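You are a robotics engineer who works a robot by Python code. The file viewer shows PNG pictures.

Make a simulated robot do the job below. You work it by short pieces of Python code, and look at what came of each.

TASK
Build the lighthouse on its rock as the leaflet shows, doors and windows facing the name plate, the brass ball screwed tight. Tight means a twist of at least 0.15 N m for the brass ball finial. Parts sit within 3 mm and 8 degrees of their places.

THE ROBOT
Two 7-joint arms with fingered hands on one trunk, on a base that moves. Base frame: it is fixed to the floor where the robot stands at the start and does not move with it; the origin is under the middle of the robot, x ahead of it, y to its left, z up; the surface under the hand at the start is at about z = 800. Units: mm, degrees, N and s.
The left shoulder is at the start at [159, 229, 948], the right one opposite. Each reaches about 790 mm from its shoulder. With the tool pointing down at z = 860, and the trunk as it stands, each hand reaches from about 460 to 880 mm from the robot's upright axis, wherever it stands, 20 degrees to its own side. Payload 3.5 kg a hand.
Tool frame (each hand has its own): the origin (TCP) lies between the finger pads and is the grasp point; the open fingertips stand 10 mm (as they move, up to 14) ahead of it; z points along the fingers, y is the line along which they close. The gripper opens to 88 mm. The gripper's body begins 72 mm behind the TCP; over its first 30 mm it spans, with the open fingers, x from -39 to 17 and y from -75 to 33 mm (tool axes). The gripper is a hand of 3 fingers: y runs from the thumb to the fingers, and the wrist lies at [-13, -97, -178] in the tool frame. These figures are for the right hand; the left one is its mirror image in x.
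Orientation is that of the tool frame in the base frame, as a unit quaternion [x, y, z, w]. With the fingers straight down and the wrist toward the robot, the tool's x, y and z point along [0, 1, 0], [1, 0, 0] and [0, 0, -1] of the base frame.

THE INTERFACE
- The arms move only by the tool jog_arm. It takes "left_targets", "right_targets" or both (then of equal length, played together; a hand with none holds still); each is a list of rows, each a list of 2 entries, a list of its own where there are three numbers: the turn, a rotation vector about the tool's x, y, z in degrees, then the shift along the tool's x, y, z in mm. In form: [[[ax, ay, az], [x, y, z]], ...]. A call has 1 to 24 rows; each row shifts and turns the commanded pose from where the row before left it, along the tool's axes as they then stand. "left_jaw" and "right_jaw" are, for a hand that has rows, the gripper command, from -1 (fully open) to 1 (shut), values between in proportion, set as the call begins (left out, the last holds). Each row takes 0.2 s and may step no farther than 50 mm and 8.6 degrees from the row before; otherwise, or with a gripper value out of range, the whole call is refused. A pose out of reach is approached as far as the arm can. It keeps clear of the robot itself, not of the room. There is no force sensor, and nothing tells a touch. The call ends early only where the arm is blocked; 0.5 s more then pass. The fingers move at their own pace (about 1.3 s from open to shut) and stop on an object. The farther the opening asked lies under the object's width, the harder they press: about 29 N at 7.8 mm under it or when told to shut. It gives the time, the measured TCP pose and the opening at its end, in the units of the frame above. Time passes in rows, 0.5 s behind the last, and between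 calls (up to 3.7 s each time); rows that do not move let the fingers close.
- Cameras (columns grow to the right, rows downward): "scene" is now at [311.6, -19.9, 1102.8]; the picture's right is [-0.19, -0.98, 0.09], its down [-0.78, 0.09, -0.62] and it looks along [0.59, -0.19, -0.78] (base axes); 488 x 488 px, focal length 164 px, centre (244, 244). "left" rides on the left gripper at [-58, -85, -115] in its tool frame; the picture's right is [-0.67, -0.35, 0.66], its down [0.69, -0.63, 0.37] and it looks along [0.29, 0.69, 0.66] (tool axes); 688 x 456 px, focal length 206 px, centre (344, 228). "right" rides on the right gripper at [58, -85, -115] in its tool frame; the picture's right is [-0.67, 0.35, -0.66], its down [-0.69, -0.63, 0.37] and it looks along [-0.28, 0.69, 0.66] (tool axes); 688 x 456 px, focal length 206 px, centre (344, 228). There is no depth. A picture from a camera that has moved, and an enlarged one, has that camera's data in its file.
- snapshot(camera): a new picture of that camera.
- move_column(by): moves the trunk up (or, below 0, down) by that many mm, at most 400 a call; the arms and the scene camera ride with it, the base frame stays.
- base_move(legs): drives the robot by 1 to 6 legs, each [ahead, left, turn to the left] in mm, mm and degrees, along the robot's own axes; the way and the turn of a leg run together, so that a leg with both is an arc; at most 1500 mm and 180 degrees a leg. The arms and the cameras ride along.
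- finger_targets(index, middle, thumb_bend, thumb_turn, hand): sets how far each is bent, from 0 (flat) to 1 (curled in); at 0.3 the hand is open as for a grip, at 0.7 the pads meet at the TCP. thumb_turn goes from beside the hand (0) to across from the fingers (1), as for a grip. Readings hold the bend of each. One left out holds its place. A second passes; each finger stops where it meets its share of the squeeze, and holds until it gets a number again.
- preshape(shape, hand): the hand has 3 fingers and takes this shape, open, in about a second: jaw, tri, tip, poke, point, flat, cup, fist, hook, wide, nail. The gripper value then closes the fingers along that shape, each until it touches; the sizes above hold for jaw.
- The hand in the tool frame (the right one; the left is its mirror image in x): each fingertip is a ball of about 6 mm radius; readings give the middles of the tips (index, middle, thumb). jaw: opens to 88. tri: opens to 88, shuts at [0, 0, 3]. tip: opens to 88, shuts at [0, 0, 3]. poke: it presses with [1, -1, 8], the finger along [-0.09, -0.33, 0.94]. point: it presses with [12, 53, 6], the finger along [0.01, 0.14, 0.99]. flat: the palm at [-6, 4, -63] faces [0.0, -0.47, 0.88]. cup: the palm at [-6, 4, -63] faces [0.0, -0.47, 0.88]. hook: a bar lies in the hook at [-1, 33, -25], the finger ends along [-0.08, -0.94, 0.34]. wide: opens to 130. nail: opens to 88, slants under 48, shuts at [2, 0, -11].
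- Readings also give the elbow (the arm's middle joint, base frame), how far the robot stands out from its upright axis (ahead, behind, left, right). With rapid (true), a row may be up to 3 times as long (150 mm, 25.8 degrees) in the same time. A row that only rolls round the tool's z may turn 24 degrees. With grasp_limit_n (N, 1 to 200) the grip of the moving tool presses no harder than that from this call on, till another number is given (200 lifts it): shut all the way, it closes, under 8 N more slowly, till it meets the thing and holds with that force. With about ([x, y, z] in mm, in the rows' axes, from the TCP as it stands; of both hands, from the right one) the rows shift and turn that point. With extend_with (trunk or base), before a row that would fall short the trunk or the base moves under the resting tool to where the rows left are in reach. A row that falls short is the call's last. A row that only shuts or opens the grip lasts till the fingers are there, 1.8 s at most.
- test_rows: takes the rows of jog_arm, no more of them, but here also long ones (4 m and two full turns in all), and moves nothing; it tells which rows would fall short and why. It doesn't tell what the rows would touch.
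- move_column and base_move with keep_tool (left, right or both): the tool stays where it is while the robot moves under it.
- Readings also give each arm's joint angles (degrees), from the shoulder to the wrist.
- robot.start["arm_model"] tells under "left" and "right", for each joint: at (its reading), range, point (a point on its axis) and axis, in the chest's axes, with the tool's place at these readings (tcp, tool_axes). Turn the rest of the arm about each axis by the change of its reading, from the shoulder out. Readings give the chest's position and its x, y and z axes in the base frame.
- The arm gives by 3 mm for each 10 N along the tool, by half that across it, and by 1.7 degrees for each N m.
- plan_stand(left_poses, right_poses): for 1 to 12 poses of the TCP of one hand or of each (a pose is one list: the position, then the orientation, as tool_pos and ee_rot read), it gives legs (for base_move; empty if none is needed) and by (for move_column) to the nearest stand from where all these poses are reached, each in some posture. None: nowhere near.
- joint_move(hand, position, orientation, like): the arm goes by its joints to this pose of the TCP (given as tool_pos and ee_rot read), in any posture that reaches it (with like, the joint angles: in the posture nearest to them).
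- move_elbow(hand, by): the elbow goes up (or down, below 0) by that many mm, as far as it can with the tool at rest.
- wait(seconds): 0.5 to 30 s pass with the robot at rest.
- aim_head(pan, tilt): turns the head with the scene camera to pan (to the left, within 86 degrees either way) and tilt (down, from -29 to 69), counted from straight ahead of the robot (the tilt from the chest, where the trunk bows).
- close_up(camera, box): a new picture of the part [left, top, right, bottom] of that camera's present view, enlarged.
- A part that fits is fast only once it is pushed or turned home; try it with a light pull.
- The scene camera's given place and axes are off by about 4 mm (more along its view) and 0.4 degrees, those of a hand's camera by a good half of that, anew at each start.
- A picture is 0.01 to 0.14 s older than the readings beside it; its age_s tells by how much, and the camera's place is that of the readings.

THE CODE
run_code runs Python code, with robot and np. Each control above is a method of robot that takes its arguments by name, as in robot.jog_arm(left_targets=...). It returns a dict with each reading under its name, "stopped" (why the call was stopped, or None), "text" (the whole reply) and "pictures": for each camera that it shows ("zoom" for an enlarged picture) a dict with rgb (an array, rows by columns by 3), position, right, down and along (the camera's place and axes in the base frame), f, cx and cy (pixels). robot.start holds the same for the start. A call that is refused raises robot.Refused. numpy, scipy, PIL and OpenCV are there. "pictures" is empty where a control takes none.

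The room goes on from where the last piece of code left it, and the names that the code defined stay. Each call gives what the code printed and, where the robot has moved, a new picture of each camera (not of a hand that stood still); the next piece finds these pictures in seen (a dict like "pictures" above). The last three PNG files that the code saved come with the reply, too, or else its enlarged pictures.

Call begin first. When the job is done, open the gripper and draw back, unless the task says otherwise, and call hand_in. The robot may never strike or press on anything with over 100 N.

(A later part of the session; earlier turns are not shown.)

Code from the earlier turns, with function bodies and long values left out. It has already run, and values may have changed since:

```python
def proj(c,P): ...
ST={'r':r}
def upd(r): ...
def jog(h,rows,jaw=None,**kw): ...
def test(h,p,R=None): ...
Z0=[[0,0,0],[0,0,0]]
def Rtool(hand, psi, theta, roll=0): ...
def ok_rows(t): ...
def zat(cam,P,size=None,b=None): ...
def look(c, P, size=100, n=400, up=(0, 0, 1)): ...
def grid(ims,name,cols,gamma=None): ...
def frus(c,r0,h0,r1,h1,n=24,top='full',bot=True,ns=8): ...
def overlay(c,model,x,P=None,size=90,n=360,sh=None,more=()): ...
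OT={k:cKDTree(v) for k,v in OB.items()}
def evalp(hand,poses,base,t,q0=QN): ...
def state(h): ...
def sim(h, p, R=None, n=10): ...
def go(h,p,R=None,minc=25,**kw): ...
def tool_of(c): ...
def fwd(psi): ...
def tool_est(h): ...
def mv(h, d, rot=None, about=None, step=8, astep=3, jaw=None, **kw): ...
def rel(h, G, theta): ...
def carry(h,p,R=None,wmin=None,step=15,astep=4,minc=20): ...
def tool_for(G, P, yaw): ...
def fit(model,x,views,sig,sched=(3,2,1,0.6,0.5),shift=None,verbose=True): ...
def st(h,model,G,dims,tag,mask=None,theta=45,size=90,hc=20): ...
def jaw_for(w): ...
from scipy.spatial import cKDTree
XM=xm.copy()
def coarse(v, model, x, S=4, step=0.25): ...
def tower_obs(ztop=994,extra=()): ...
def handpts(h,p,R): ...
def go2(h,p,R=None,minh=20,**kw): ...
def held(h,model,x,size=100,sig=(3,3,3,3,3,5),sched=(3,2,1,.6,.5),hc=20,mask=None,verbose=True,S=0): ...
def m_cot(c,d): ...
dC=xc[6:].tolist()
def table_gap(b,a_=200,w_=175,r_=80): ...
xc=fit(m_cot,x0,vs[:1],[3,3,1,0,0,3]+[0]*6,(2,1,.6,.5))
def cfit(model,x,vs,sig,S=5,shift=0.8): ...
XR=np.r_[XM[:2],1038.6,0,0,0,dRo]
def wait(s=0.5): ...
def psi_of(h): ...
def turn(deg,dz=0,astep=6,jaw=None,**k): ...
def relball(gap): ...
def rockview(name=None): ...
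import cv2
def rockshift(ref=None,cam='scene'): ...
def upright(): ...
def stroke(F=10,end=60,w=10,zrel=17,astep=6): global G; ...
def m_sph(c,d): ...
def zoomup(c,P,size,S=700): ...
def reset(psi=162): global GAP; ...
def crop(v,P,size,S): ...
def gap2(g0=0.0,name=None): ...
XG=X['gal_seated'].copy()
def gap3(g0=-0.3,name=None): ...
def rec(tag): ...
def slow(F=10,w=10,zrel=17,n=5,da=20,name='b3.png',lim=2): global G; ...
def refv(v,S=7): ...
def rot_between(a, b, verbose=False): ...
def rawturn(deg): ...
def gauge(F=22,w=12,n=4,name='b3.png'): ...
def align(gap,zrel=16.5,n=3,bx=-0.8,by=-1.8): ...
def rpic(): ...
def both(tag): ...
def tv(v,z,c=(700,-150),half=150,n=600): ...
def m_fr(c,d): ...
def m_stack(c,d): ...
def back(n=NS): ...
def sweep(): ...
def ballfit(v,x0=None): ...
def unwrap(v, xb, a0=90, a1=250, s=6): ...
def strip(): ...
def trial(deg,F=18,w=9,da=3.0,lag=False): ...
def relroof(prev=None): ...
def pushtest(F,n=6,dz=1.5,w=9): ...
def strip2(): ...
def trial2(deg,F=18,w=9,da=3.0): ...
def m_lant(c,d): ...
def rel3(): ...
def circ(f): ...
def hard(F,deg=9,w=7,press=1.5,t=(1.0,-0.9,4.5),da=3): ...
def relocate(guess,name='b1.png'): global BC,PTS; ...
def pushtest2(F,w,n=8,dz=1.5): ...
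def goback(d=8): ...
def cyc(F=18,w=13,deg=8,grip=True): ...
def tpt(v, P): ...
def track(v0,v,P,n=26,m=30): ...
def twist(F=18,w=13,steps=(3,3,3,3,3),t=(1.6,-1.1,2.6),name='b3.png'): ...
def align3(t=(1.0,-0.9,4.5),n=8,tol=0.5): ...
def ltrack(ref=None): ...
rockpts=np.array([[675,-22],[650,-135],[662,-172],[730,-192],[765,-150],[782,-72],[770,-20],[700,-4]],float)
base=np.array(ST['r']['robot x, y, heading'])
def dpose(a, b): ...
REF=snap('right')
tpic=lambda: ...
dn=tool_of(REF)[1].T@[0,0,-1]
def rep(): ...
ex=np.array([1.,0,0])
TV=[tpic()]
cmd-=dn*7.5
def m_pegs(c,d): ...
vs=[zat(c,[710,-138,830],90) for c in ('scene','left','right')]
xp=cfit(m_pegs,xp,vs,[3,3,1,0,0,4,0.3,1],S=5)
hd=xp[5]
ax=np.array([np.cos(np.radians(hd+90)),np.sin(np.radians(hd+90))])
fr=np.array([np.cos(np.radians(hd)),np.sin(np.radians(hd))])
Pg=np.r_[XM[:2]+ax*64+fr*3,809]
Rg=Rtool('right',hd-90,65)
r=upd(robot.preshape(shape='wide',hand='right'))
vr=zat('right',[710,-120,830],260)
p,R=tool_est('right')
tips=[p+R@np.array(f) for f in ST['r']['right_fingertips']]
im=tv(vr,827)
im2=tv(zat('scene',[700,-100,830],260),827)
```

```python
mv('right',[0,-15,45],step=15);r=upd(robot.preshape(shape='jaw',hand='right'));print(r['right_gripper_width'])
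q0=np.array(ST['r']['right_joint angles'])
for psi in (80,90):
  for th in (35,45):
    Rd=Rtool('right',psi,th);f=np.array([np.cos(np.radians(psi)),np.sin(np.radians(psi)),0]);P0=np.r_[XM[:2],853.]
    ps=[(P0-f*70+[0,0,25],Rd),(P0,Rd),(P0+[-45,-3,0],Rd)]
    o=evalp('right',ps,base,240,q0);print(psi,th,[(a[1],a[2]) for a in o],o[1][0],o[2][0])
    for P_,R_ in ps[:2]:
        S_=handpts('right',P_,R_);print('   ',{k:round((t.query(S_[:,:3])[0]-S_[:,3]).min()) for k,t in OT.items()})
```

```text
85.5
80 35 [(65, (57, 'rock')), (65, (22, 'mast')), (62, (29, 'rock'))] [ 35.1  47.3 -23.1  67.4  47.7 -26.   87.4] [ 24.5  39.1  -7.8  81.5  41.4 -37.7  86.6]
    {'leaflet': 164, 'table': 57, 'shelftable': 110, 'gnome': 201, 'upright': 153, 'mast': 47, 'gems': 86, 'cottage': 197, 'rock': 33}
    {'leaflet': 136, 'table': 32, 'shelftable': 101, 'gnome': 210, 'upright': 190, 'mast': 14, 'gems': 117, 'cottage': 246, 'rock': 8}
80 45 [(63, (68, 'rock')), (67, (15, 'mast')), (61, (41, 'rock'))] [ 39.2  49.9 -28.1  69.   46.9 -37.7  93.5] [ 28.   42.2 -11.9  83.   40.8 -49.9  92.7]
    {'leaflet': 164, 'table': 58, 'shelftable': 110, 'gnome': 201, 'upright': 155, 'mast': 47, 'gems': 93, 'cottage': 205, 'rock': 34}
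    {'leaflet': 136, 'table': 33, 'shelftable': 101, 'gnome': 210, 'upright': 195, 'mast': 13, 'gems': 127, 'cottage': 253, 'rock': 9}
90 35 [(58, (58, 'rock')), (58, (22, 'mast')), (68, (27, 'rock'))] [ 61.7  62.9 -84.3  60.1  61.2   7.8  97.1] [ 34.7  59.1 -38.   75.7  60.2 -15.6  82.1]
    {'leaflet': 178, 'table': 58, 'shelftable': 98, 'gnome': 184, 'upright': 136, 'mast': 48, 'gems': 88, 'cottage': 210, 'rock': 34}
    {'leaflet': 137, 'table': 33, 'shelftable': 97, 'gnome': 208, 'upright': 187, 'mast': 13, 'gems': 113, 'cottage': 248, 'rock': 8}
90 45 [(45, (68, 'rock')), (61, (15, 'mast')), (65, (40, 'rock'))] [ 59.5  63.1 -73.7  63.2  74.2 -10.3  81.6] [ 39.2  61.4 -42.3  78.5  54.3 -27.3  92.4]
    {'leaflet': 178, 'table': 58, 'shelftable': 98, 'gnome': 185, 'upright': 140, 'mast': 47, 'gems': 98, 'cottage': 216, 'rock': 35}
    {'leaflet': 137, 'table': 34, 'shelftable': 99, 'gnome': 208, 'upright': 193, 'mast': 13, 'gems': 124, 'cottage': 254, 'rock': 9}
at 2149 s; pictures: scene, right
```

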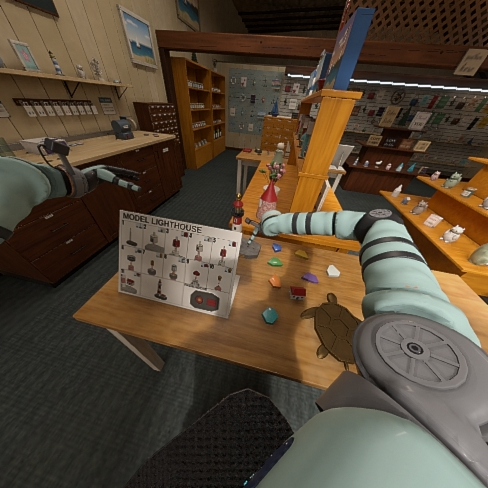

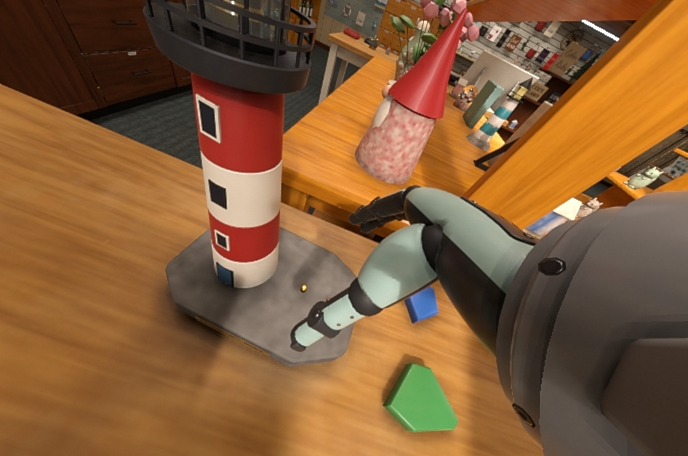

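```python
Rd=Rtool('right',85,35);f=np.array([np.cos(np.radians(85)),np.sin(np.radians(85)),0]);P0=np.r_[XM[:2],853.]
go2('right',P0-f*75+[0,0,35],Rd);go('right',P0-f*35+[0,0,3],Rd,minc=12);go('right',P0+f*1,Rd,minc=10);wait()
r=jog('right',[Z0]*3,jaw_for(68),grasp_limit_n=200);print(r['right_gripper_width'],r['right_fingertips'])
grid([zat(c,P0,200) for c in ('left','right')],'b2.png',2,0.8)
```

```text
right at [ 724.  -138.7  888.1] err [ 1.8 -0.3  0.1] rot err [0.  0.2 0.2] w 85.4 q [46.2, 76.8, -61.7, 77.2, 32.2, -2.8, 125.6] elbow [409.6, -443.1, 1107.9]
   clearance (72, 'rock')
right at [726.1 -97.1 856.9] err [0.4 1.4 0.9] rot err [0.1 0.  0.2] w 85.4 q [46.7, 67.5, -59.6, 70.6, 30.5, -5.3, 123.7] elbow [416.0, -413.8, 1072.0]
   clearance (32, 'rock')
right at [727.4 -63.6 854.6] err [-1.4 -1.   1.6] rot err [-0.2 -0.3 -0.2] w 85.4 q [48.9, 62.6, -58.6, 68.3, 30.4, -9.6, 123.5] elbow [419.6, -385.6, 1062.8]
   clearance (26, 'mast')
65.9 [[4.5, 39.1, 3.2], [-9.4, 38.9, 2.9], [-0.3, -39.9, 2.9]]
at 2155 s; pictures: scene, right, b2.png
```

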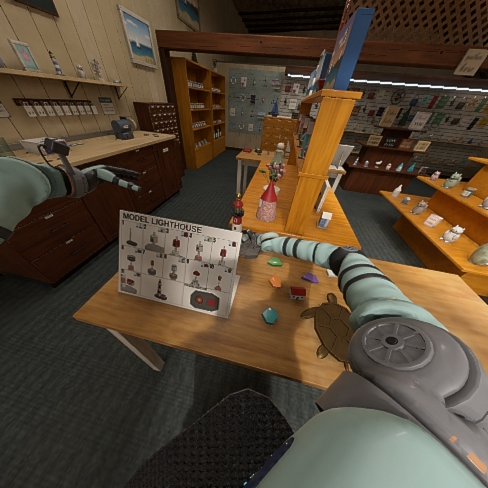

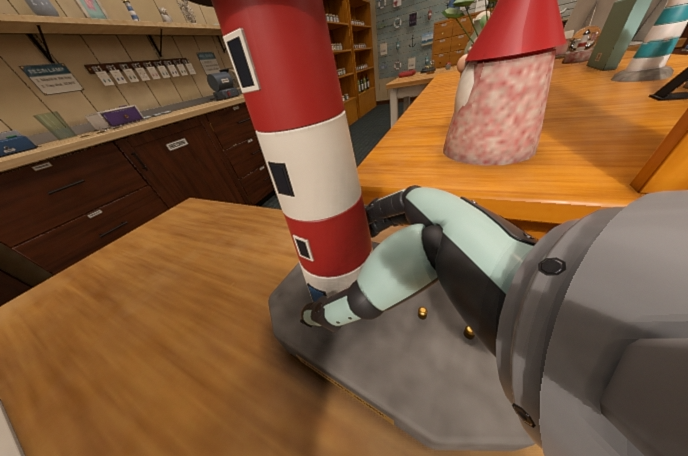

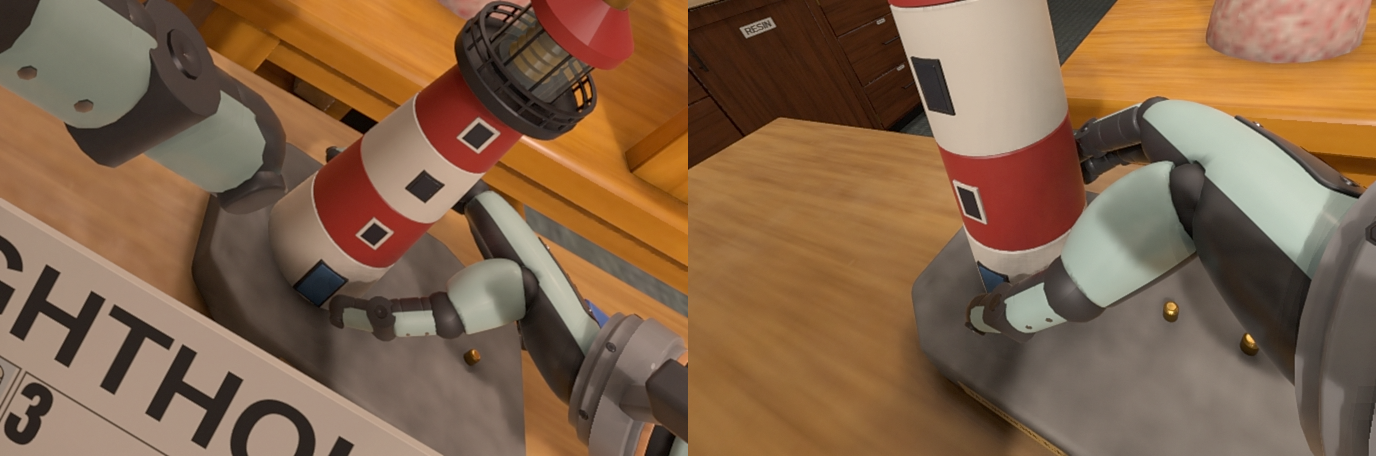

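```python
def topxy(guess):
    P=[]
    for c in ('scene','left'):
        v=zat(c,[guess[0],guess[1],1050],120);xr=XR[:6].copy();xr[:2]=guess;o,r_,u,s=coarse(v,m_lant,xr,8);d=o[0]*r_+o[1]*u;a=np.cross(r_,u);xr[:3]+=d-a*d[2]/a[2]
        xr=fit(m_lant,xr,[v],[3,3,0,0,0,0],(1,.6,.5),verbose=False);P.append(np.r_[xr[:2],ST['inl'][0]])
    return np.array(P)
g=XM[:2].copy();print(topxy(g).tolist())
for i in range(4):
    r=mv('right',[-4.5,0,0],step=2.5);wait();P=topxy(g+[-2,0]);g=P[:,:2].mean(0);print(r['stopped'],r['right_tool_pos'],r['right_fingertips'][:2],np.round(P,1).tolist())
grid([zat(c,P0,200) for c in ('left','right')],'b2.png',2,0.8)
```

```text
[[728.953800993128, -63.30049078667242, 113.0], [729.5645503691486, -63.316139998950824, 107.0]]
None [724.6, -64.7, 854.0] [[4.5, 39.1, 3.2], [-9.4, 38.9, 2.9]] [[729.0, -63.3, 113.0], [729.7, -63.4, 106.0]]
None [720.9, -65.0, 852.9] [[4.7, 42.5, 3.5], [-9.5, 42.5, 3.0]] [[728.8, -63.1, 120.0], [727.4, -61.7, 93.0]]
None [717.9, -63.7, 853.8] [[5.0, 41.1, 3.9], [-8.8, 42.3, 3.2]] [[726.4, -63.1, 112.0], [725.0, -61.7, 88.0]]
None [712.9, -64.6, 853.5] [[5.6, 37.5, 4.1], [-8.8, 37.8, 3.1]] [[719.1, -62.6, 116.0], [717.6, -61.3, 107.0]]
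at 2160 s; pictures: scene, right, b2.png
```

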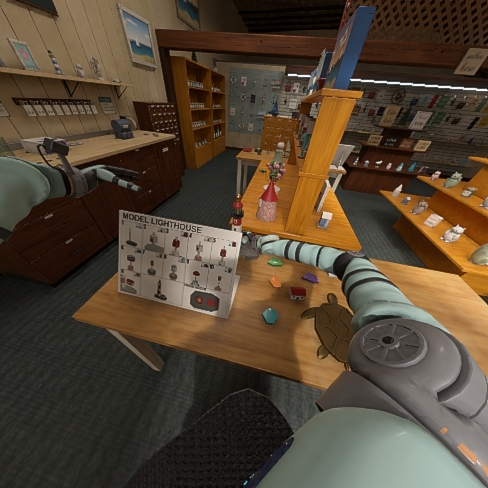

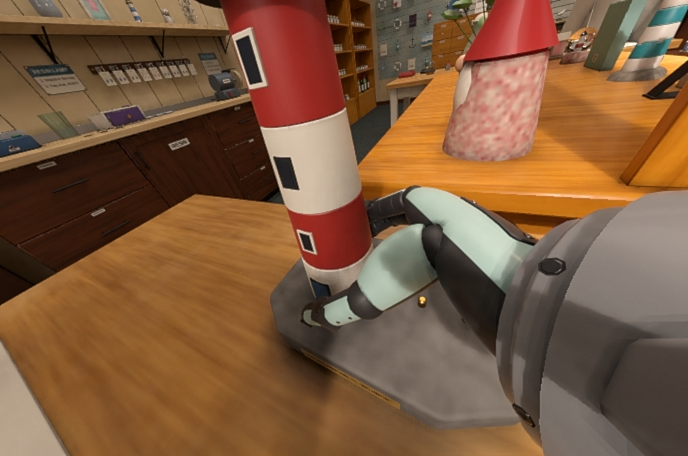

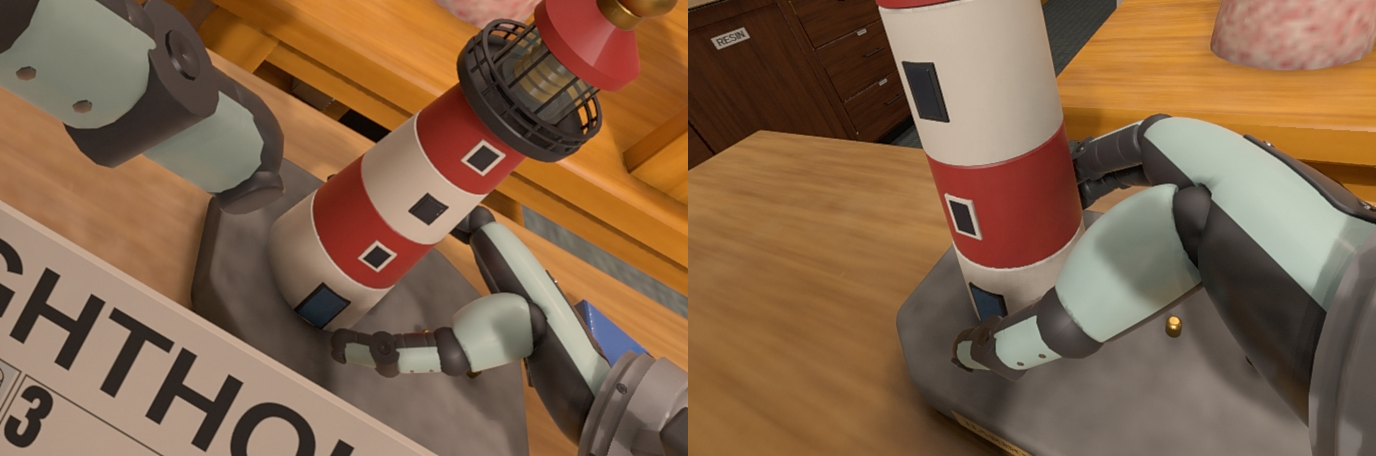

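```python
for i in range(7):
    d=min(5,g[0]-693.5)
    if d<1: break
    r=mv('right',[-d,-0.3,0],step=2.5);wait();P=topxy(g+[-d,0]);g=P[:,:2].mean(0);print(r['stopped'],r['right_tool_pos'],r['right_fingertips'][:2],np.round(P,1).tolist())
    if r['stopped'] or P[:,2].min()<60: break
mv('right',[6,0,0]);jog('right',[Z0]*2,-1)
p,R=tool_est('right');mv('right',-f*70+[0,0,12],step=10);mv('right',[0,-20,45],step=15);wait()
relocate(g)
vs=[zat(c,[697,-140,830],90) for c in ('scene','left','right')]
grid(vs,'b2.png',3,0.8)
```

```text
None [707.4, -65.3, 852.8] [[4.7, 40.1, 2.7], [-9.1, 39.6, 3.4]] [[715.2, -62.6, 126.0], [713.5, -61.5, 103.0]]
None [702.6, -65.1, 853.4] [[5.1, 39.1, 4.6], [-9.7, 39.4, 3.4]] [[710.3, -62.5, 118.0], [708.2, -61.3, 101.0]]
None [697.3, -65.3, 854.2] [[5.4, 39.5, 4.0], [-8.4, 39.6, 3.5]] [[704.2, -62.6, 111.0], [702.3, -61.5, 102.0]]
None [692.6, -65.2, 854.5] [[5.4, 39.2, 3.1], [-8.9, 39.6, 2.9]] [[698.6, -62.9, 104.0], [696.9, -61.8, 98.0]]
None [688.0, -65.7, 855.0] [[4.9, 39.8, 3.9], [-8.8, 40.1, 3.1]] [[695.5, -62.8, 122.0], [693.7, -61.7, 104.0]]
None [686.8, -65.8, 854.5] [[5.5, 38.8, 2.9], [-9.4, 39.0, 3.1]] [[692.6, -63.1, 108.0], [690.9, -61.9, 110.0]]
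scene [692.5 -63.1] [115]
left [692.5 -62.4] [100]
right [697.  -56.3] [37]
at 2174 s; pictures: scene, right, b1.png
```

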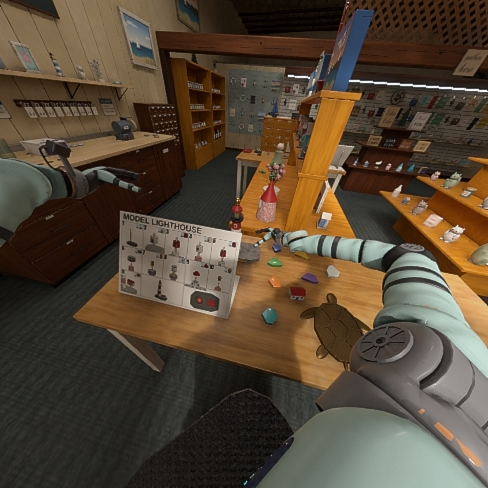

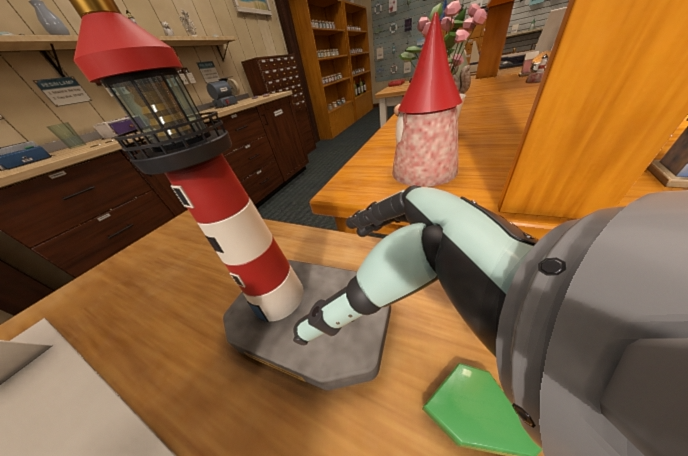

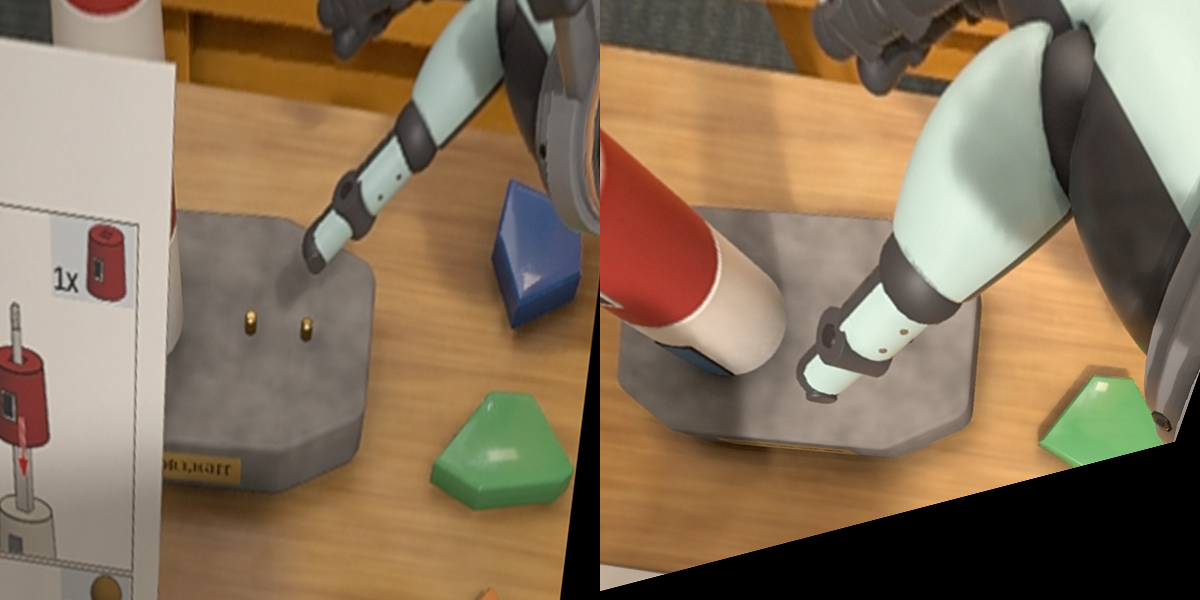

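```python
XM[:2]=XR[:2]=XG[:2]=[692.5,-62.8];BC=np.r_[XM[:2],1078.]
tower_obs(994,extra=[(28,995),(28,1005),(28,1014),(18,1025),(21,1038),(21,1046),(12,1056),(11,1078)])
go2('right',[610,-150,935],Rtool('right',95,55));wait()
vs=[zat(c,[685,-139,830],90) for c in ('scene','left','right')]
xp=np.r_[684,-138.5,827,0,0,174,2.85,5.74]
xp=cfit(m_pegs,xp,vs,[3,3,1,0,0,4,0,0],S=5)
grid([overlay(v,m_pegs,xp,xp[:3],60,420) for v in ST['cv']],'b1.png',3,0.8)
def unroll(cam):
    v=zat(cam,[XM[0],XM[1],915],215);xs=np.r_[XM[0],XM[1],826.5,0,0,0,0,42,84,126]
    o,r_,u,s=coarse(v,m_stack,xs,5);xs[:3]+=o[0]*r_+o[1]*u;xs=fit(m_stack,xs,[v],[2,2,1,0,0,0,0,.5,.5,.5],(1.5,1,.6,.5),verbose=False)
    A=np.radians(np.arange(135,215,0.2));Z=np.arange(168,0,-0.25);rr=29-Z*0.0675
    P=np.stack([xs[0]+rr[:,None]*np.cos(A),xs[1]+rr[:,None]*np.sin(A),xs[2]+Z[:,None]+0*A],-1)
    uv=(proj(v,P.reshape(-1,3))-0.5).reshape(len(Z),len(A),2).astype(np.float32);im=cv2.remap(v['rgb'],uv[...,0],uv[...,1],cv2.INTER_CUBIC)
    k=int((xp[5]-135)/0.2);im[::4,k]=(0,255,0)
    for d in (-8,8): im[::8,k+int(d/0.2)]=(255,255,0)
    print(cam,xs[:3],ST['inl'],'view heading',np.degrees(np.arctan2(*(v['position']-xs[:3])[1::-1])));return im
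grid([unroll('right'),unroll('left')],'b2.png',2,0.7)
```

```text
right at [ 609.4 -149.4  937.5] err [-0.6  0.6  2.5] rot err [-0.   0.   0.1] w 86.7 q [54.7, 96.4, -69.1, 110.7, 53.8, -26.9, 112.0] elbow [381.2, -489.2, 1202.2]
   clearance (52, 'leaflet')
[683.65, -138.79, 827.24, 0.0, 0.0, 173.59, 2.85, 5.74] sd [0.53, 0.14, 0.51, 0.17] inl [22, 44, 36] of 48 rms 0.08
right [693.1 -63.1 826. ] [119] view heading -146.81823964426843
left [692.6 -61.9 826.1] [126] view heading 132.95300968540604
at 2176 s; pictures: scene, right, b1.png, b2.png
```

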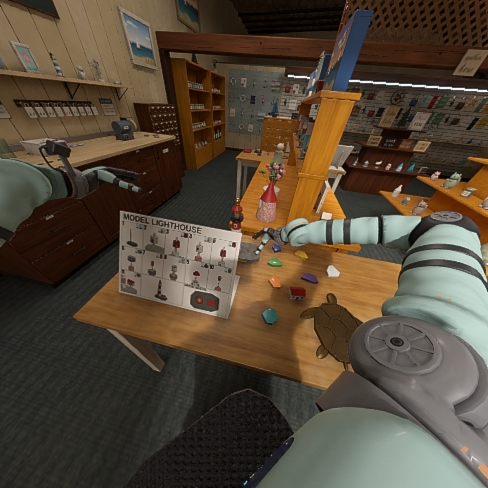

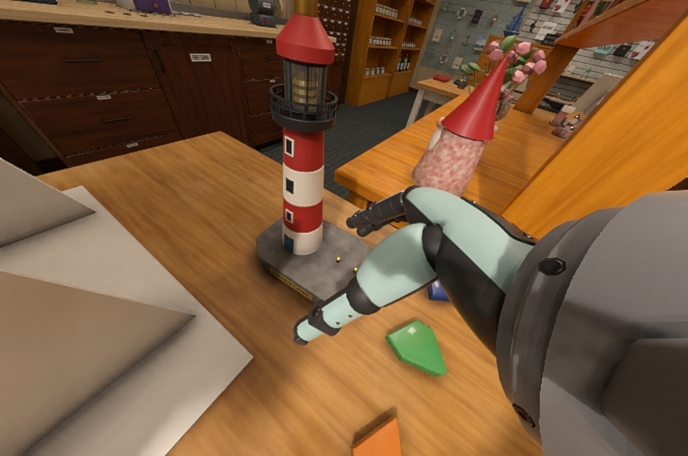

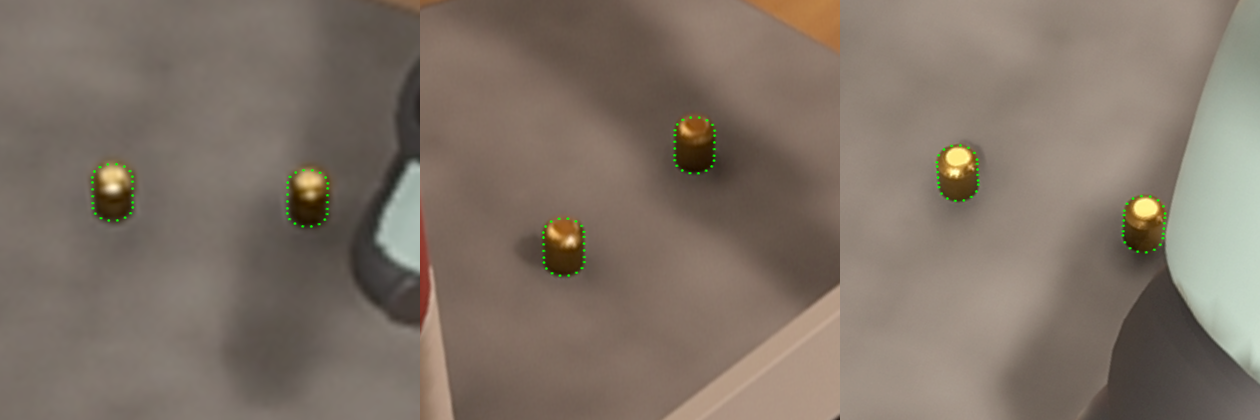

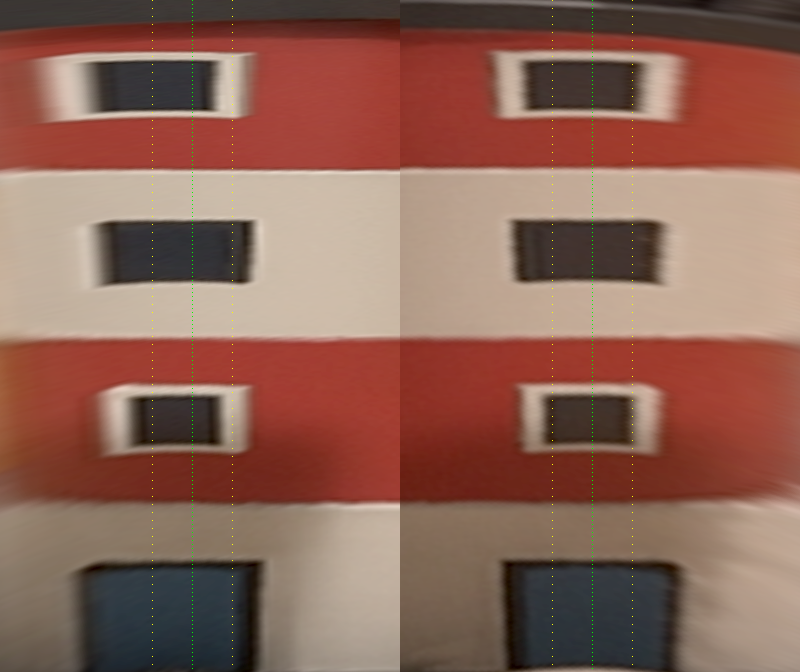

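```python
XP=xp.copy();c_,s_=np.cos(np.radians(9.3)),np.sin(np.radians(9.3));rp=(rockpts-[728.7,-63.6])@np.array([[c_,s_],[-s_,c_]])+XM[:2]
E=np.vstack([rp.mean(0)+(np.linspace(rp[i],rp[(i+1)%8],20)-rp.mean(0))*k for i in range(8) for k in (1,0.75,0.5,0.25)]);OT['rock']=cKDTree(np.c_[E,np.full(len(E),827)])
print(xc)
q0=np.array(ST['r']['right_joint angles']);cot=OT.pop('cottage')
for th in (45,55,65,75):
    Rp=Rtool('right',90,th);Rq=Rtool('right',83.6,th);Pp=np.array([477,-329,818.]);Pq=np.r_[XP[:2],845.]
    ps=[(Pp+[0,0,110],Rp),(Pp,Rp),(Pp+[0,0,110],Rp),(Pq+[0,-20,80],Rq),(Pq,Rq)]
    o=evalp('right',ps,base,240,q0);print(th,[(a[1],a[2]) for a in o],o[1][0],o[4][0])
    for P_,R_ in (ps[1],ps[4]):
        S_=handpts('right',P_,R_);print('   ',{k:round((t.query(S_[:,:3])[0]-S_[:,3]).min()) for k,t in OT.items()})
OT['cottage']=cot
```

```text
[ 477.  -329.1  799.1    0.     0.   180.2   18.9   25.7   27.8   20.6   27.2   43.3]
45 [(6, (124, 'gems')), (29, (17, 'gems')), (16, (124, 'gems')), (15, (92, 'leaflet')), (23, (38, 'rock'))] [ 22.6 104.8 -87.4 114.9  88.6  45.8  32.4] [  78.7   75.8 -116.7   84.9  140.8   22.3   21.8]
    {'leaflet': 252, 'table': 3, 'shelftable': 301, 'gnome': 445, 'upright': 328, 'mast': 272, 'gems': 10, 'rock': 177}
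    {'leaflet': 139, 'table': 25, 'shelftable': 131, 'gnome': 231, 'upright': 176, 'mast': 50, 'gems': 61, 'rock': 2}
55 [(10, (136, 'gems')), (-99, (62, 'gems')), (10, (136, 'gems')), (49, (77, 'leaflet')), (58, (46, 'rock'))] [  93.   115.9 -145.   124.6  -20.8  -22.8  170. ] [ 35.6  70.  -43.6  85.8  49.3 -37.2 105.4]
    {'leaflet': 252, 'table': 3, 'shelftable': 302, 'gnome': 444, 'upright': 328, 'mast': 272, 'gems': 15, 'rock': 177}
    {'leaflet': 139, 'table': 26, 'shelftable': 132, 'gnome': 231, 'upright': 178, 'mast': 49, 'gems': 72, 'rock': 2}
65 [(8, (146, 'gems')), (-99, (50, 'gems')), (8, (146, 'gems')), (50, (65, 'leaflet')), (58, (55, 'rock'))] [  90.2  111.1 -145.   125.3  -17.7  -32.   170. ] [ 43.7  70.9 -51.6  86.1  54.  -48.3 106.2]
    {'leaflet': 252, 'table': 3, 'shelftable': 302, 'gnome': 443, 'upright': 328, 'mast': 272, 'gems': 20, 'rock': 177}
    {'leaflet': 140, 'table': 27, 'shelftable': 133, 'gnome': 231, 'upright': 179, 'mast': 49, 'gems': 80, 'rock': 3}
75 [(5, (153, 'gems')), (14, (44, 'gems')), (5, (153, 'gems')), (51, (58, 'mast')), (59, (43, 'mast'))] [ 24.3 108.6 -75.6 128.8   0.5 -41.4 157.7] [ 47.8  68.1 -52.4  84.9  58.4 -62.  103.9]
    {'leaflet': 252, 'table': 4, 'shelftable': 303, 'gnome': 442, 'upright': 329, 'mast': 272, 'gems': 25, 'rock': 177}
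    {'leaflet': 140, 'table': 28, 'shelftable': 133, 'gnome': 231, 'upright': 182, 'mast': 49, 'gems': 86, 'rock': 4}
at 2176 s; pictures: none, as the robot has not moved
```

```python
cot=OT.pop('cottage');hdg=np.radians(base[2])
for bk in (50,100,150):
  b2=base+[-bk*np.cos(hdg),-bk*np.sin(hdg),0]
  for t in (240,180):
    for th in (55,68):
        Rp=Rtool('right',90,th);Rq=Rtool('right',83.6,th);Pp=np.array([477,-329,818.]);Pq=np.r_[XP[:2],845.]
        ps=[(Pp+[0,0,110],Rp),(Pp,Rp),(Pp+[0,0,110],Rp),(Pq+[0,-20,80],Rq),(Pq,Rq)]
        o=evalp('right',ps,b2,t,np.array([35,75,-45,100,45,-35,100.]));print(bk,t,th,round(table_gap(b2)),[(a[1],a[2][0]) for a in o],o[1][0].round(),o[4][0].round())
OT['cottage']=cot
```

```text
50 240 55 65 [(17, 136), (31, 29), (20, 136), (64, 77), (69, 46)] [-29.  81.  -4. 113.  19. -17. 116.] [ 34.  46. -12.  71.  53. -53.  74.]
50 240 68 65 [(13, 148), (22, 39), (13, 148), (64, 62), (69, 51)] [  1. 102. -43. 120.   5. -32. 150.] [ 52.  62. -53.  71.  60. -51.  95.]
50 180 55 65 [(10, 136), (-99, 31), (10, 136), (53, 77), (58, 46)] [ 105.  126. -145.  124.  -27.  -15.  170.] [ 53.  77. -54.  86.  61. -39. 105.]
50 180 68 65 [(8, 148), (14, 39), (8, 148), (55, 62), (60, 51)] [  71.  120. -110.  130.    4.  -28.  149.] [ 58.  74. -53.  84.  67. -58. 101.]
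100 240 55 102 [(19, 136), (37, 29), (27, 136), (62, 77), (50, 46)] [-13.  82. -15. 107.  30. -19. 109.] [ 47.  46. -24.  52.  60. -43.  68.]
100 240 68 102 [(21, 148), (32, 39), (21, 148), (60, 62), (48, 51)] [ -3.  88. -25. 112.  35. -36. 113.] [ 55.  48. -39.  50.  59. -52.  77.]
100 180 55 102 [(17, 136), (-99, 34), (17, 136), (67, 77), (68, 46)] [ 109.  116. -145.  119.  -18.  -17.  170.] [ 61.  69. -57.  70.  69. -38.  92.]
100 180 68 102 [(15, 148), (20, 39), (15, 148), (71, 62), (66, 51)] [ 49. 113. -81. 124.  18. -28. 142.] [ 62.  63. -49.  68.  68. -58.  90.]
150 240 55 138 [(34, 136), (44, 29), (34, 136), (38, 77), (-99, 47)] [ -1.  76. -18. 100.  50. -25.  88.] [ 66.  35. -28.  14.  77. -32.  36.]
150 240 68 138 [(30, 148), (40, 39), (31, 148), (31, 62), (-99, 54)] [  8.  80. -26. 104.  48. -41.  98.] [ 74.  31. -48.   4.  79. -37.  43.]
150 180 55 138 [(25, 136), (33, 29), (25, 136), (56, 77), (47, 46)] [ -5. 100. -20. 111.  22. -16. 133.] [ 63.  53. -39.  49.  72. -44.  71.]
150 180 68 138 [(24, 148), (29, 39), (24, 148), (51, 62), (42, 51)] [ 19. 103. -41. 115.  43. -32. 119.] [ 68.  49. -37.  44.  64. -58.  72.]
at 2176 s; pictures: none, as the robot has not moved
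```

```python
go2('right',[630,-250,965],Rtool('right',90,62))
r=upd(robot.base_move(legs=[[-100,0,0]]));print(r['stopped'],r['robot x, y, heading'],state('right'),state('left'));base=np.array(r['robot x, y, heading'])
go2('right',[490,-345,925],Rtool('right',90,62));wait()
vs=[zat(c,[477,-329,820],110) for c in ('scene','right')]
xc=cfit(m_cot,xc,vs,[4,4,1,0,0,4]+[0]*6,S=6)
grid([overlay(v,m_cot,xc,xc[:3]+[0,0,20],100,500) for v in ST['cv']],'b1.png',2,0.8)
```

```text
right at [ 630.8 -250.1  963.9] err [ 0.8 -0.1 -1.1] rot err [-0.1  0.1 -0.1] w 86.7 q [55.8, 109.0, -72.4, 109.5, 73.4, -25.3, 91.7] elbow [337.2, -517.3, 1246.9]
   clearance (131, 'leaflet')
None [-122.2, -199.6, 34.8] (157, 'cottage') (186, 'leaflet')
right at [ 489.4 -346.   924.2] err [-0.6 -1.  -0.8] rot err [-0.1  0.1 -0.1] w 86.7 q [50.7, 116.0, -81.2, 120.0, 29.5, -16.5, 128.9] elbow [229.6, -588.1, 1269.4]
   clearance (122, 'cottage')
[478.06, -328.22, 799.9, 0.0, 0.0, 180.55, 18.85, 25.74, 27.76, 20.59, 27.2, 43.25] sd [0.37, 0.18, 0.43, 0.1] inl [85, 59] of 116 rms 0.10
at 2181 s; pictures: scene, right, left, b1.png
```

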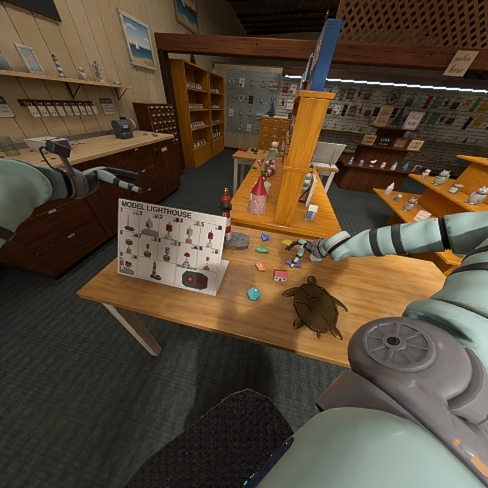

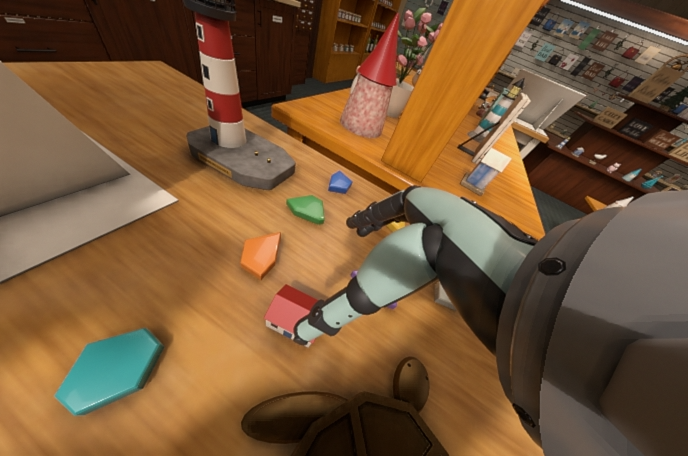

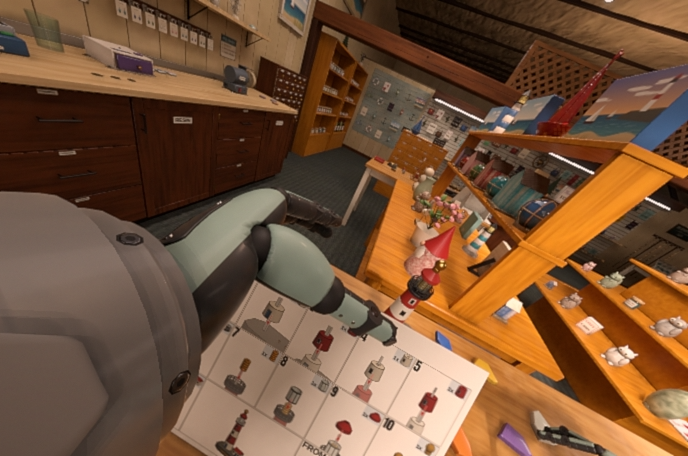

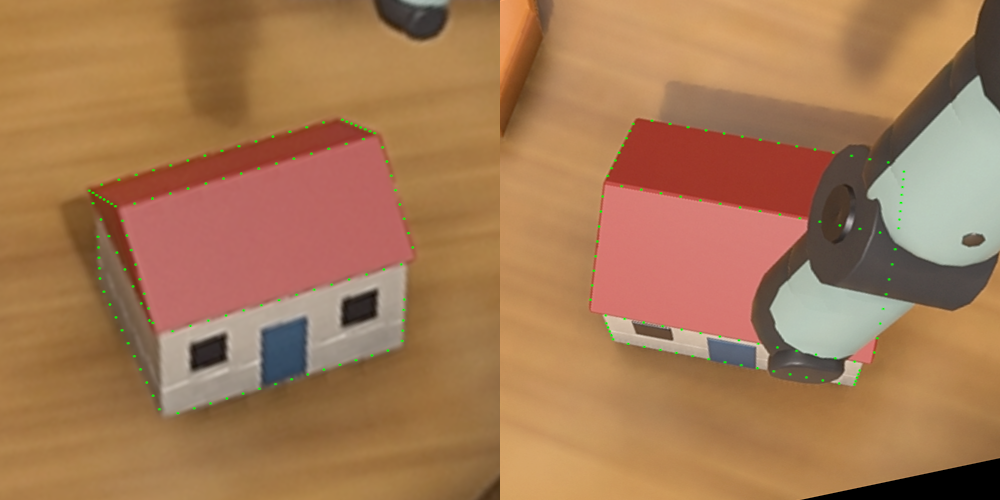

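```python
h='right';TH=62;OT.pop('cottage',None)
Rp=Rtool(h,xc[5]-90,TH);Pp=np.r_[xc[:2],819.0]
jog(h,[Z0]*2,jaw_for(60),grasp_limit_n=5)
go2(h,Pp+[0,0,55],Rp);wait()
x,G,v=held(h,m_cot,xc,size=110,sig=(3,3,1,0,0,3),S=4);print(rel(h,G,TH))
e=rel(h,G,TH);mv(h,fwd(90.5)*e[0]+Rp[:,1]*e[1]+[0,0,-(e[2]-24)],step=6);wait()
x,G,v=held(h,m_cot,x,size=110,sig=(3,3,1,0,0,3),S=4);print(rel(h,G,TH),ST['r']['right_tool_pos'])
grid([overlay(v,m_cot,x,x[:3]+[0,0,20],100,500),look(zat('scene',x[:3]+[0,0,20],110),x[:3]+[0,0,20],100,500)['rgb']],'b1.png',2,0.8)
```

```text
right at [ 477.9 -327.2  873.7] err [-0.2  1.  -0.3] rot err [-0.2 -0.3 -0. ] w 59.0 q [49.2, 108.3, -85.3, 119.5, 6.8, -23.1, 151.9] elbow [257.9, -581.0, 1237.6]
   clearance (90, 'gems')
[476.71, -328.01, 799.0, 0.0, 0.0, 180.61, 18.85, 25.74, 27.76, 20.59, 27.2, 43.25] sd [0.1, 0.05, 0.21, 0.14] inl [69] of 98 rms 0.12
[-1.3  0.7 72.9]
[477.3, -328.2, 799.65, 0.0, 0.0, 180.56, 18.85, 25.74, 27.76, 20.59, 27.2, 43.25] sd [0.2, 0.11, 0.27, 0.23] inl [53] of 98 rms 0.11
[ 1.   1.  24.8] [477.4, -329.6, 825.5]
at 2187 s; pictures: scene, right, b1.png
```

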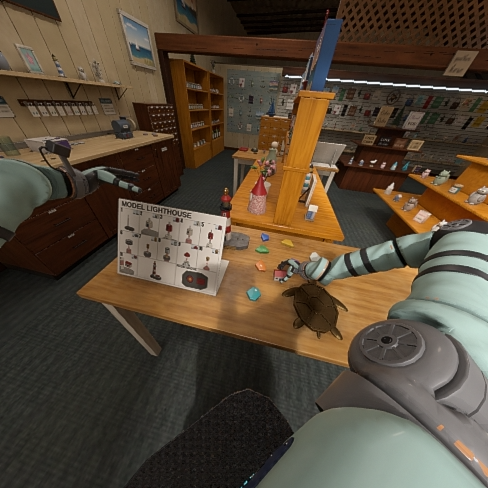

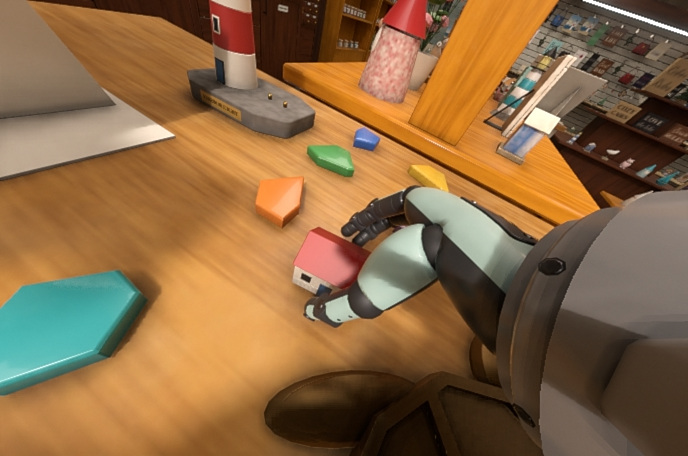

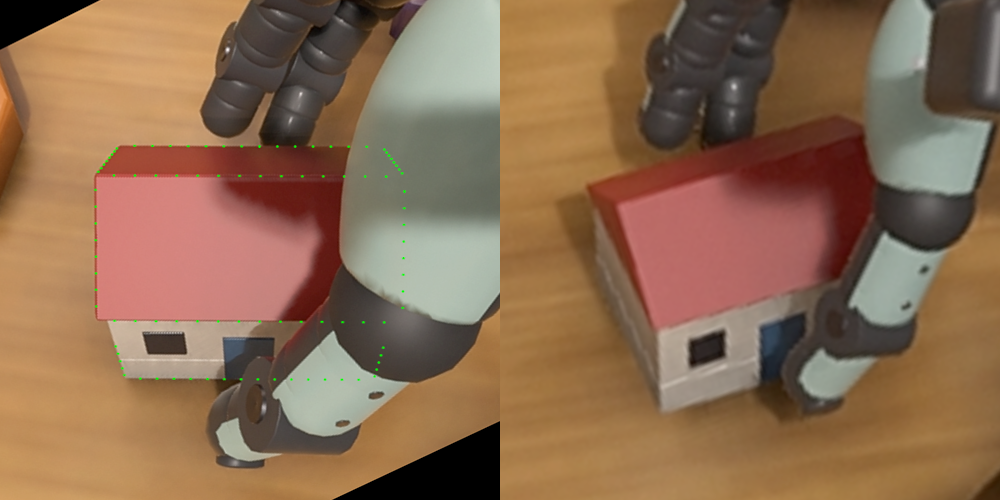

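```python
mv(h,fwd(90.5)*1.0+Rp[:,1]*1.5+[0,0,-6.8],step=4);wait();print(state(h))
x,G,v=held(h,m_cot,x,size=110,sig=(3,3,1,0,0,3),S=3,verbose=False);print(rel(h,G,TH))
jog(h,[Z0]*2,jaw_for(50));r=jog(h,[Z0]*8,jaw_for(26),grasp_limit_n=5);print(r['right_gripper_width'])
kc=dict(theta=TH,size=110,hc=20)
G=st(h,m_cot,G,dC,'5N',**kc)
r=jog(h,[Z0]*4,jaw_for(26),grasp_limit_n=14);G=st(h,m_cot,G,dC,'14N',**kc)
mv(h,[0,0,25],step=6);wait();G=st(h,m_cot,G,dC,'lifted',**kc)
v,x=ST['gv'];grid([overlay(v,m_cot,x,x[:3]+[0,0,20],100,500),look(zat('scene',x[:3]+[0,0,20],110),x[:3]+[0,0,20],100,500)['rgb']],'b1.png',2,0.8)
```

```text
(38, 'gems')
[ 0.4 -0.4 17.8]
34.8
5N t 2191.2 w 34.8 rel [ 0.4 -1.3 18. ] z 799.3 tilt [ 0.7 -0.2] yaw -177.7 inl [56] [[4.3, 21.9, 3.5], [-9.1, 22.8, 2.6], [-0.1, -23.7, 1.6]]
14N t 2192.1 w 31.7 rel [ 0.7 -1.4 17.8] z 799.6 tilt [0.6 0.2] yaw -179.2 inl [55] [[4.4, 22.1, 4.0], [-10.2, 22.2, 2.8], [1.0, -23.0, 1.6]]
lifted t 2193.9 w 32.0 rel [ 0.7 -1.7 17.8] z 825.0 tilt [1.  0.2] yaw -179.1 inl [57] [[5.4, 21.9, 3.3], [-10.2, 22.2, 2.8], [1.0, -23.0, 1.6]]
at 2194 s; pictures: scene, right, b1.png
```

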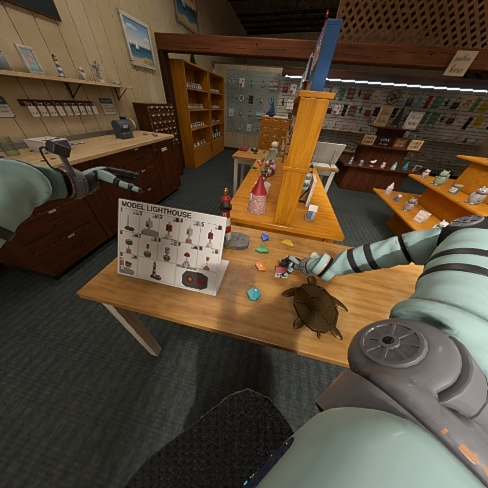

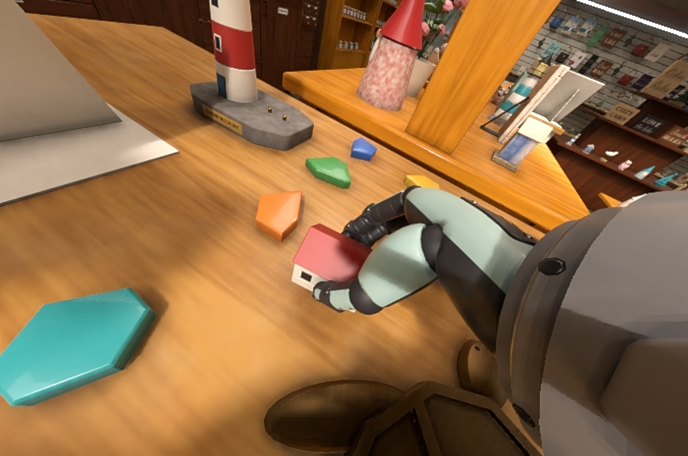

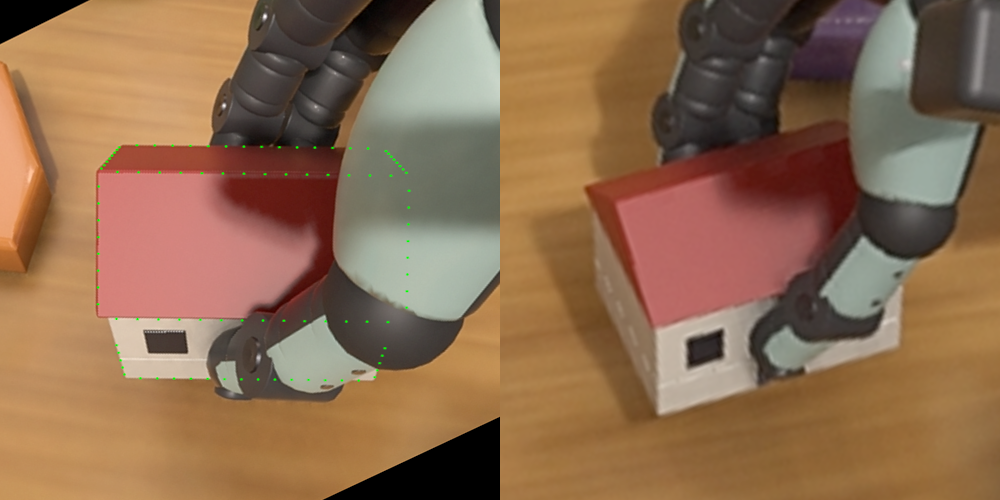

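```python
p,R=tool_for(G,[490,-325,885],180);carry(h,p,R)
p,R=tool_for(G,[685,-185,880],173.6);carry(h,p,R);wait();G=st(h,m_cot,G,dC,'there',**kc)
for P in ([540,200,1185],[525,190,1190],[510,180,1195],[495,170,1200]):
    t=test('left',np.array(P,float),Rtool('left',-58,22));print(P,ok_rows(t),sim('left',np.array(P,float),Rtool('left',-58,22))[0])
```

```text
right at [ 492.5 -325.   903.3] err [0.9 0.4 0.5] [-0.2  0.2  0.3] w 32.1 q [52.9, 111.0, -82.9, 119.5, 27.9, -22.5, 132.5] (123, 'gems')
right at [ 686.3 -186.4  898.2] err [-0.2 -0.9  0.4] [0.2 0.2 0.2] w 32.1 q [75.0, 71.1, -88.1, 65.6, 79.9, -30.7, 89.1] (88, 'leaflet')
there t 2199.5 w 32.1 rel [ 0.5 -1.8 17.6] z 880.1 tilt [-0.5  0.2] yaw 174.7 inl [56] [[4.9, 21.3, 2.5], [-9.1, 21.8, 3.3], [0.4, -23.6, 2.1]]
[540, 200, 1185] False (128, 'leaflet')
[525, 190, 1190] False (141, 'leaflet')
[510, 180, 1195] True (157, 'leaflet')
[495, 170, 1200] True (168, 'leaflet')
at 2199 s; pictures: scene, right, 6276_zoom.png
```

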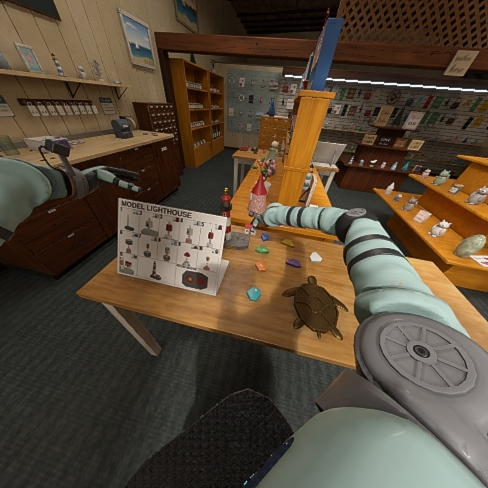

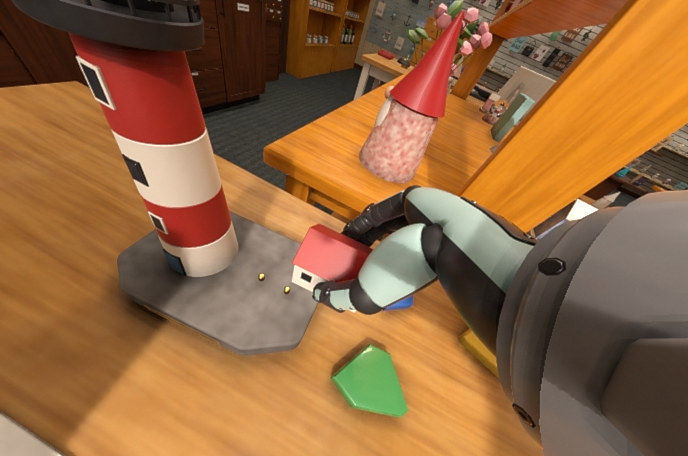

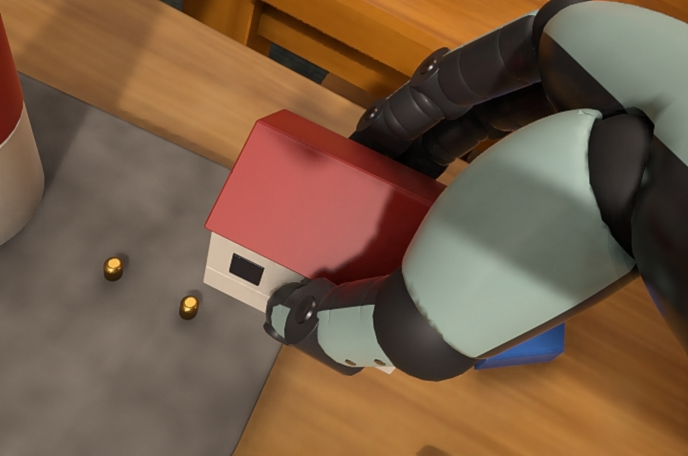

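```python
r=upd(robot.base_move(legs=[[92,0,0]],keep_tool='right'));print(r['stopped'],r['robot x, y, heading'],r['right_tool_pos'],r['right_joint angles'],state('right'),state('left'));base=np.array(r['robot x, y, heading']);wait()
G=st(h,m_cot,G,dC,'driven',**kc)
p,R=tool_for(G,[680,-200,858],173.6);carry(h,p,R);wait()
vs=[zat(c,[685,-139,830],110) for c in ('scene','left','right')]
xp=cfit(m_pegs,XP,vs,[3,3,1,0,0,4,0,0],S=6)
grid([overlay(v,m_pegs,xp,xp[:3],100,420) for v in ST['cv']],'b1.png',3,0.8)
```

```text
None [-52.0, -145.2, 35.3] [685.5, -187.3, 898.5] [67.9, 87.5, -85.4, 93.0, 56.4, -33.1, 114.9] (86, 'leaflet') (141, 'leaflet')
driven t 2202.3 w 32.5 rel [ 0.3 -2.3 17. ] z 880.4 tilt [-2.   1.2] yaw 171.4 inl [55] [[5.6, 22.4, 2.2], [-9.7, 21.9, 2.3], [1.7, -23.6, 2.1]]
right at [ 683.1 -201.   875.1] err [ 1.2 -0.2  0.1] [-0.1  0.1  0.3] w 32.0 q [62.0, 87.4, -83.6, 91.1, 47.8, -24.8, 116.4] (97, 'gems')
[683.73, -138.78, 827.06, 0.0, 0.0, 173.45, 2.85, 5.74] sd [0.5, 0.14, 0.47, 0.16] inl [24, 46, 43] of 48 rms 0.10
at 2204 s; pictures: scene, right, left, b1.png
```

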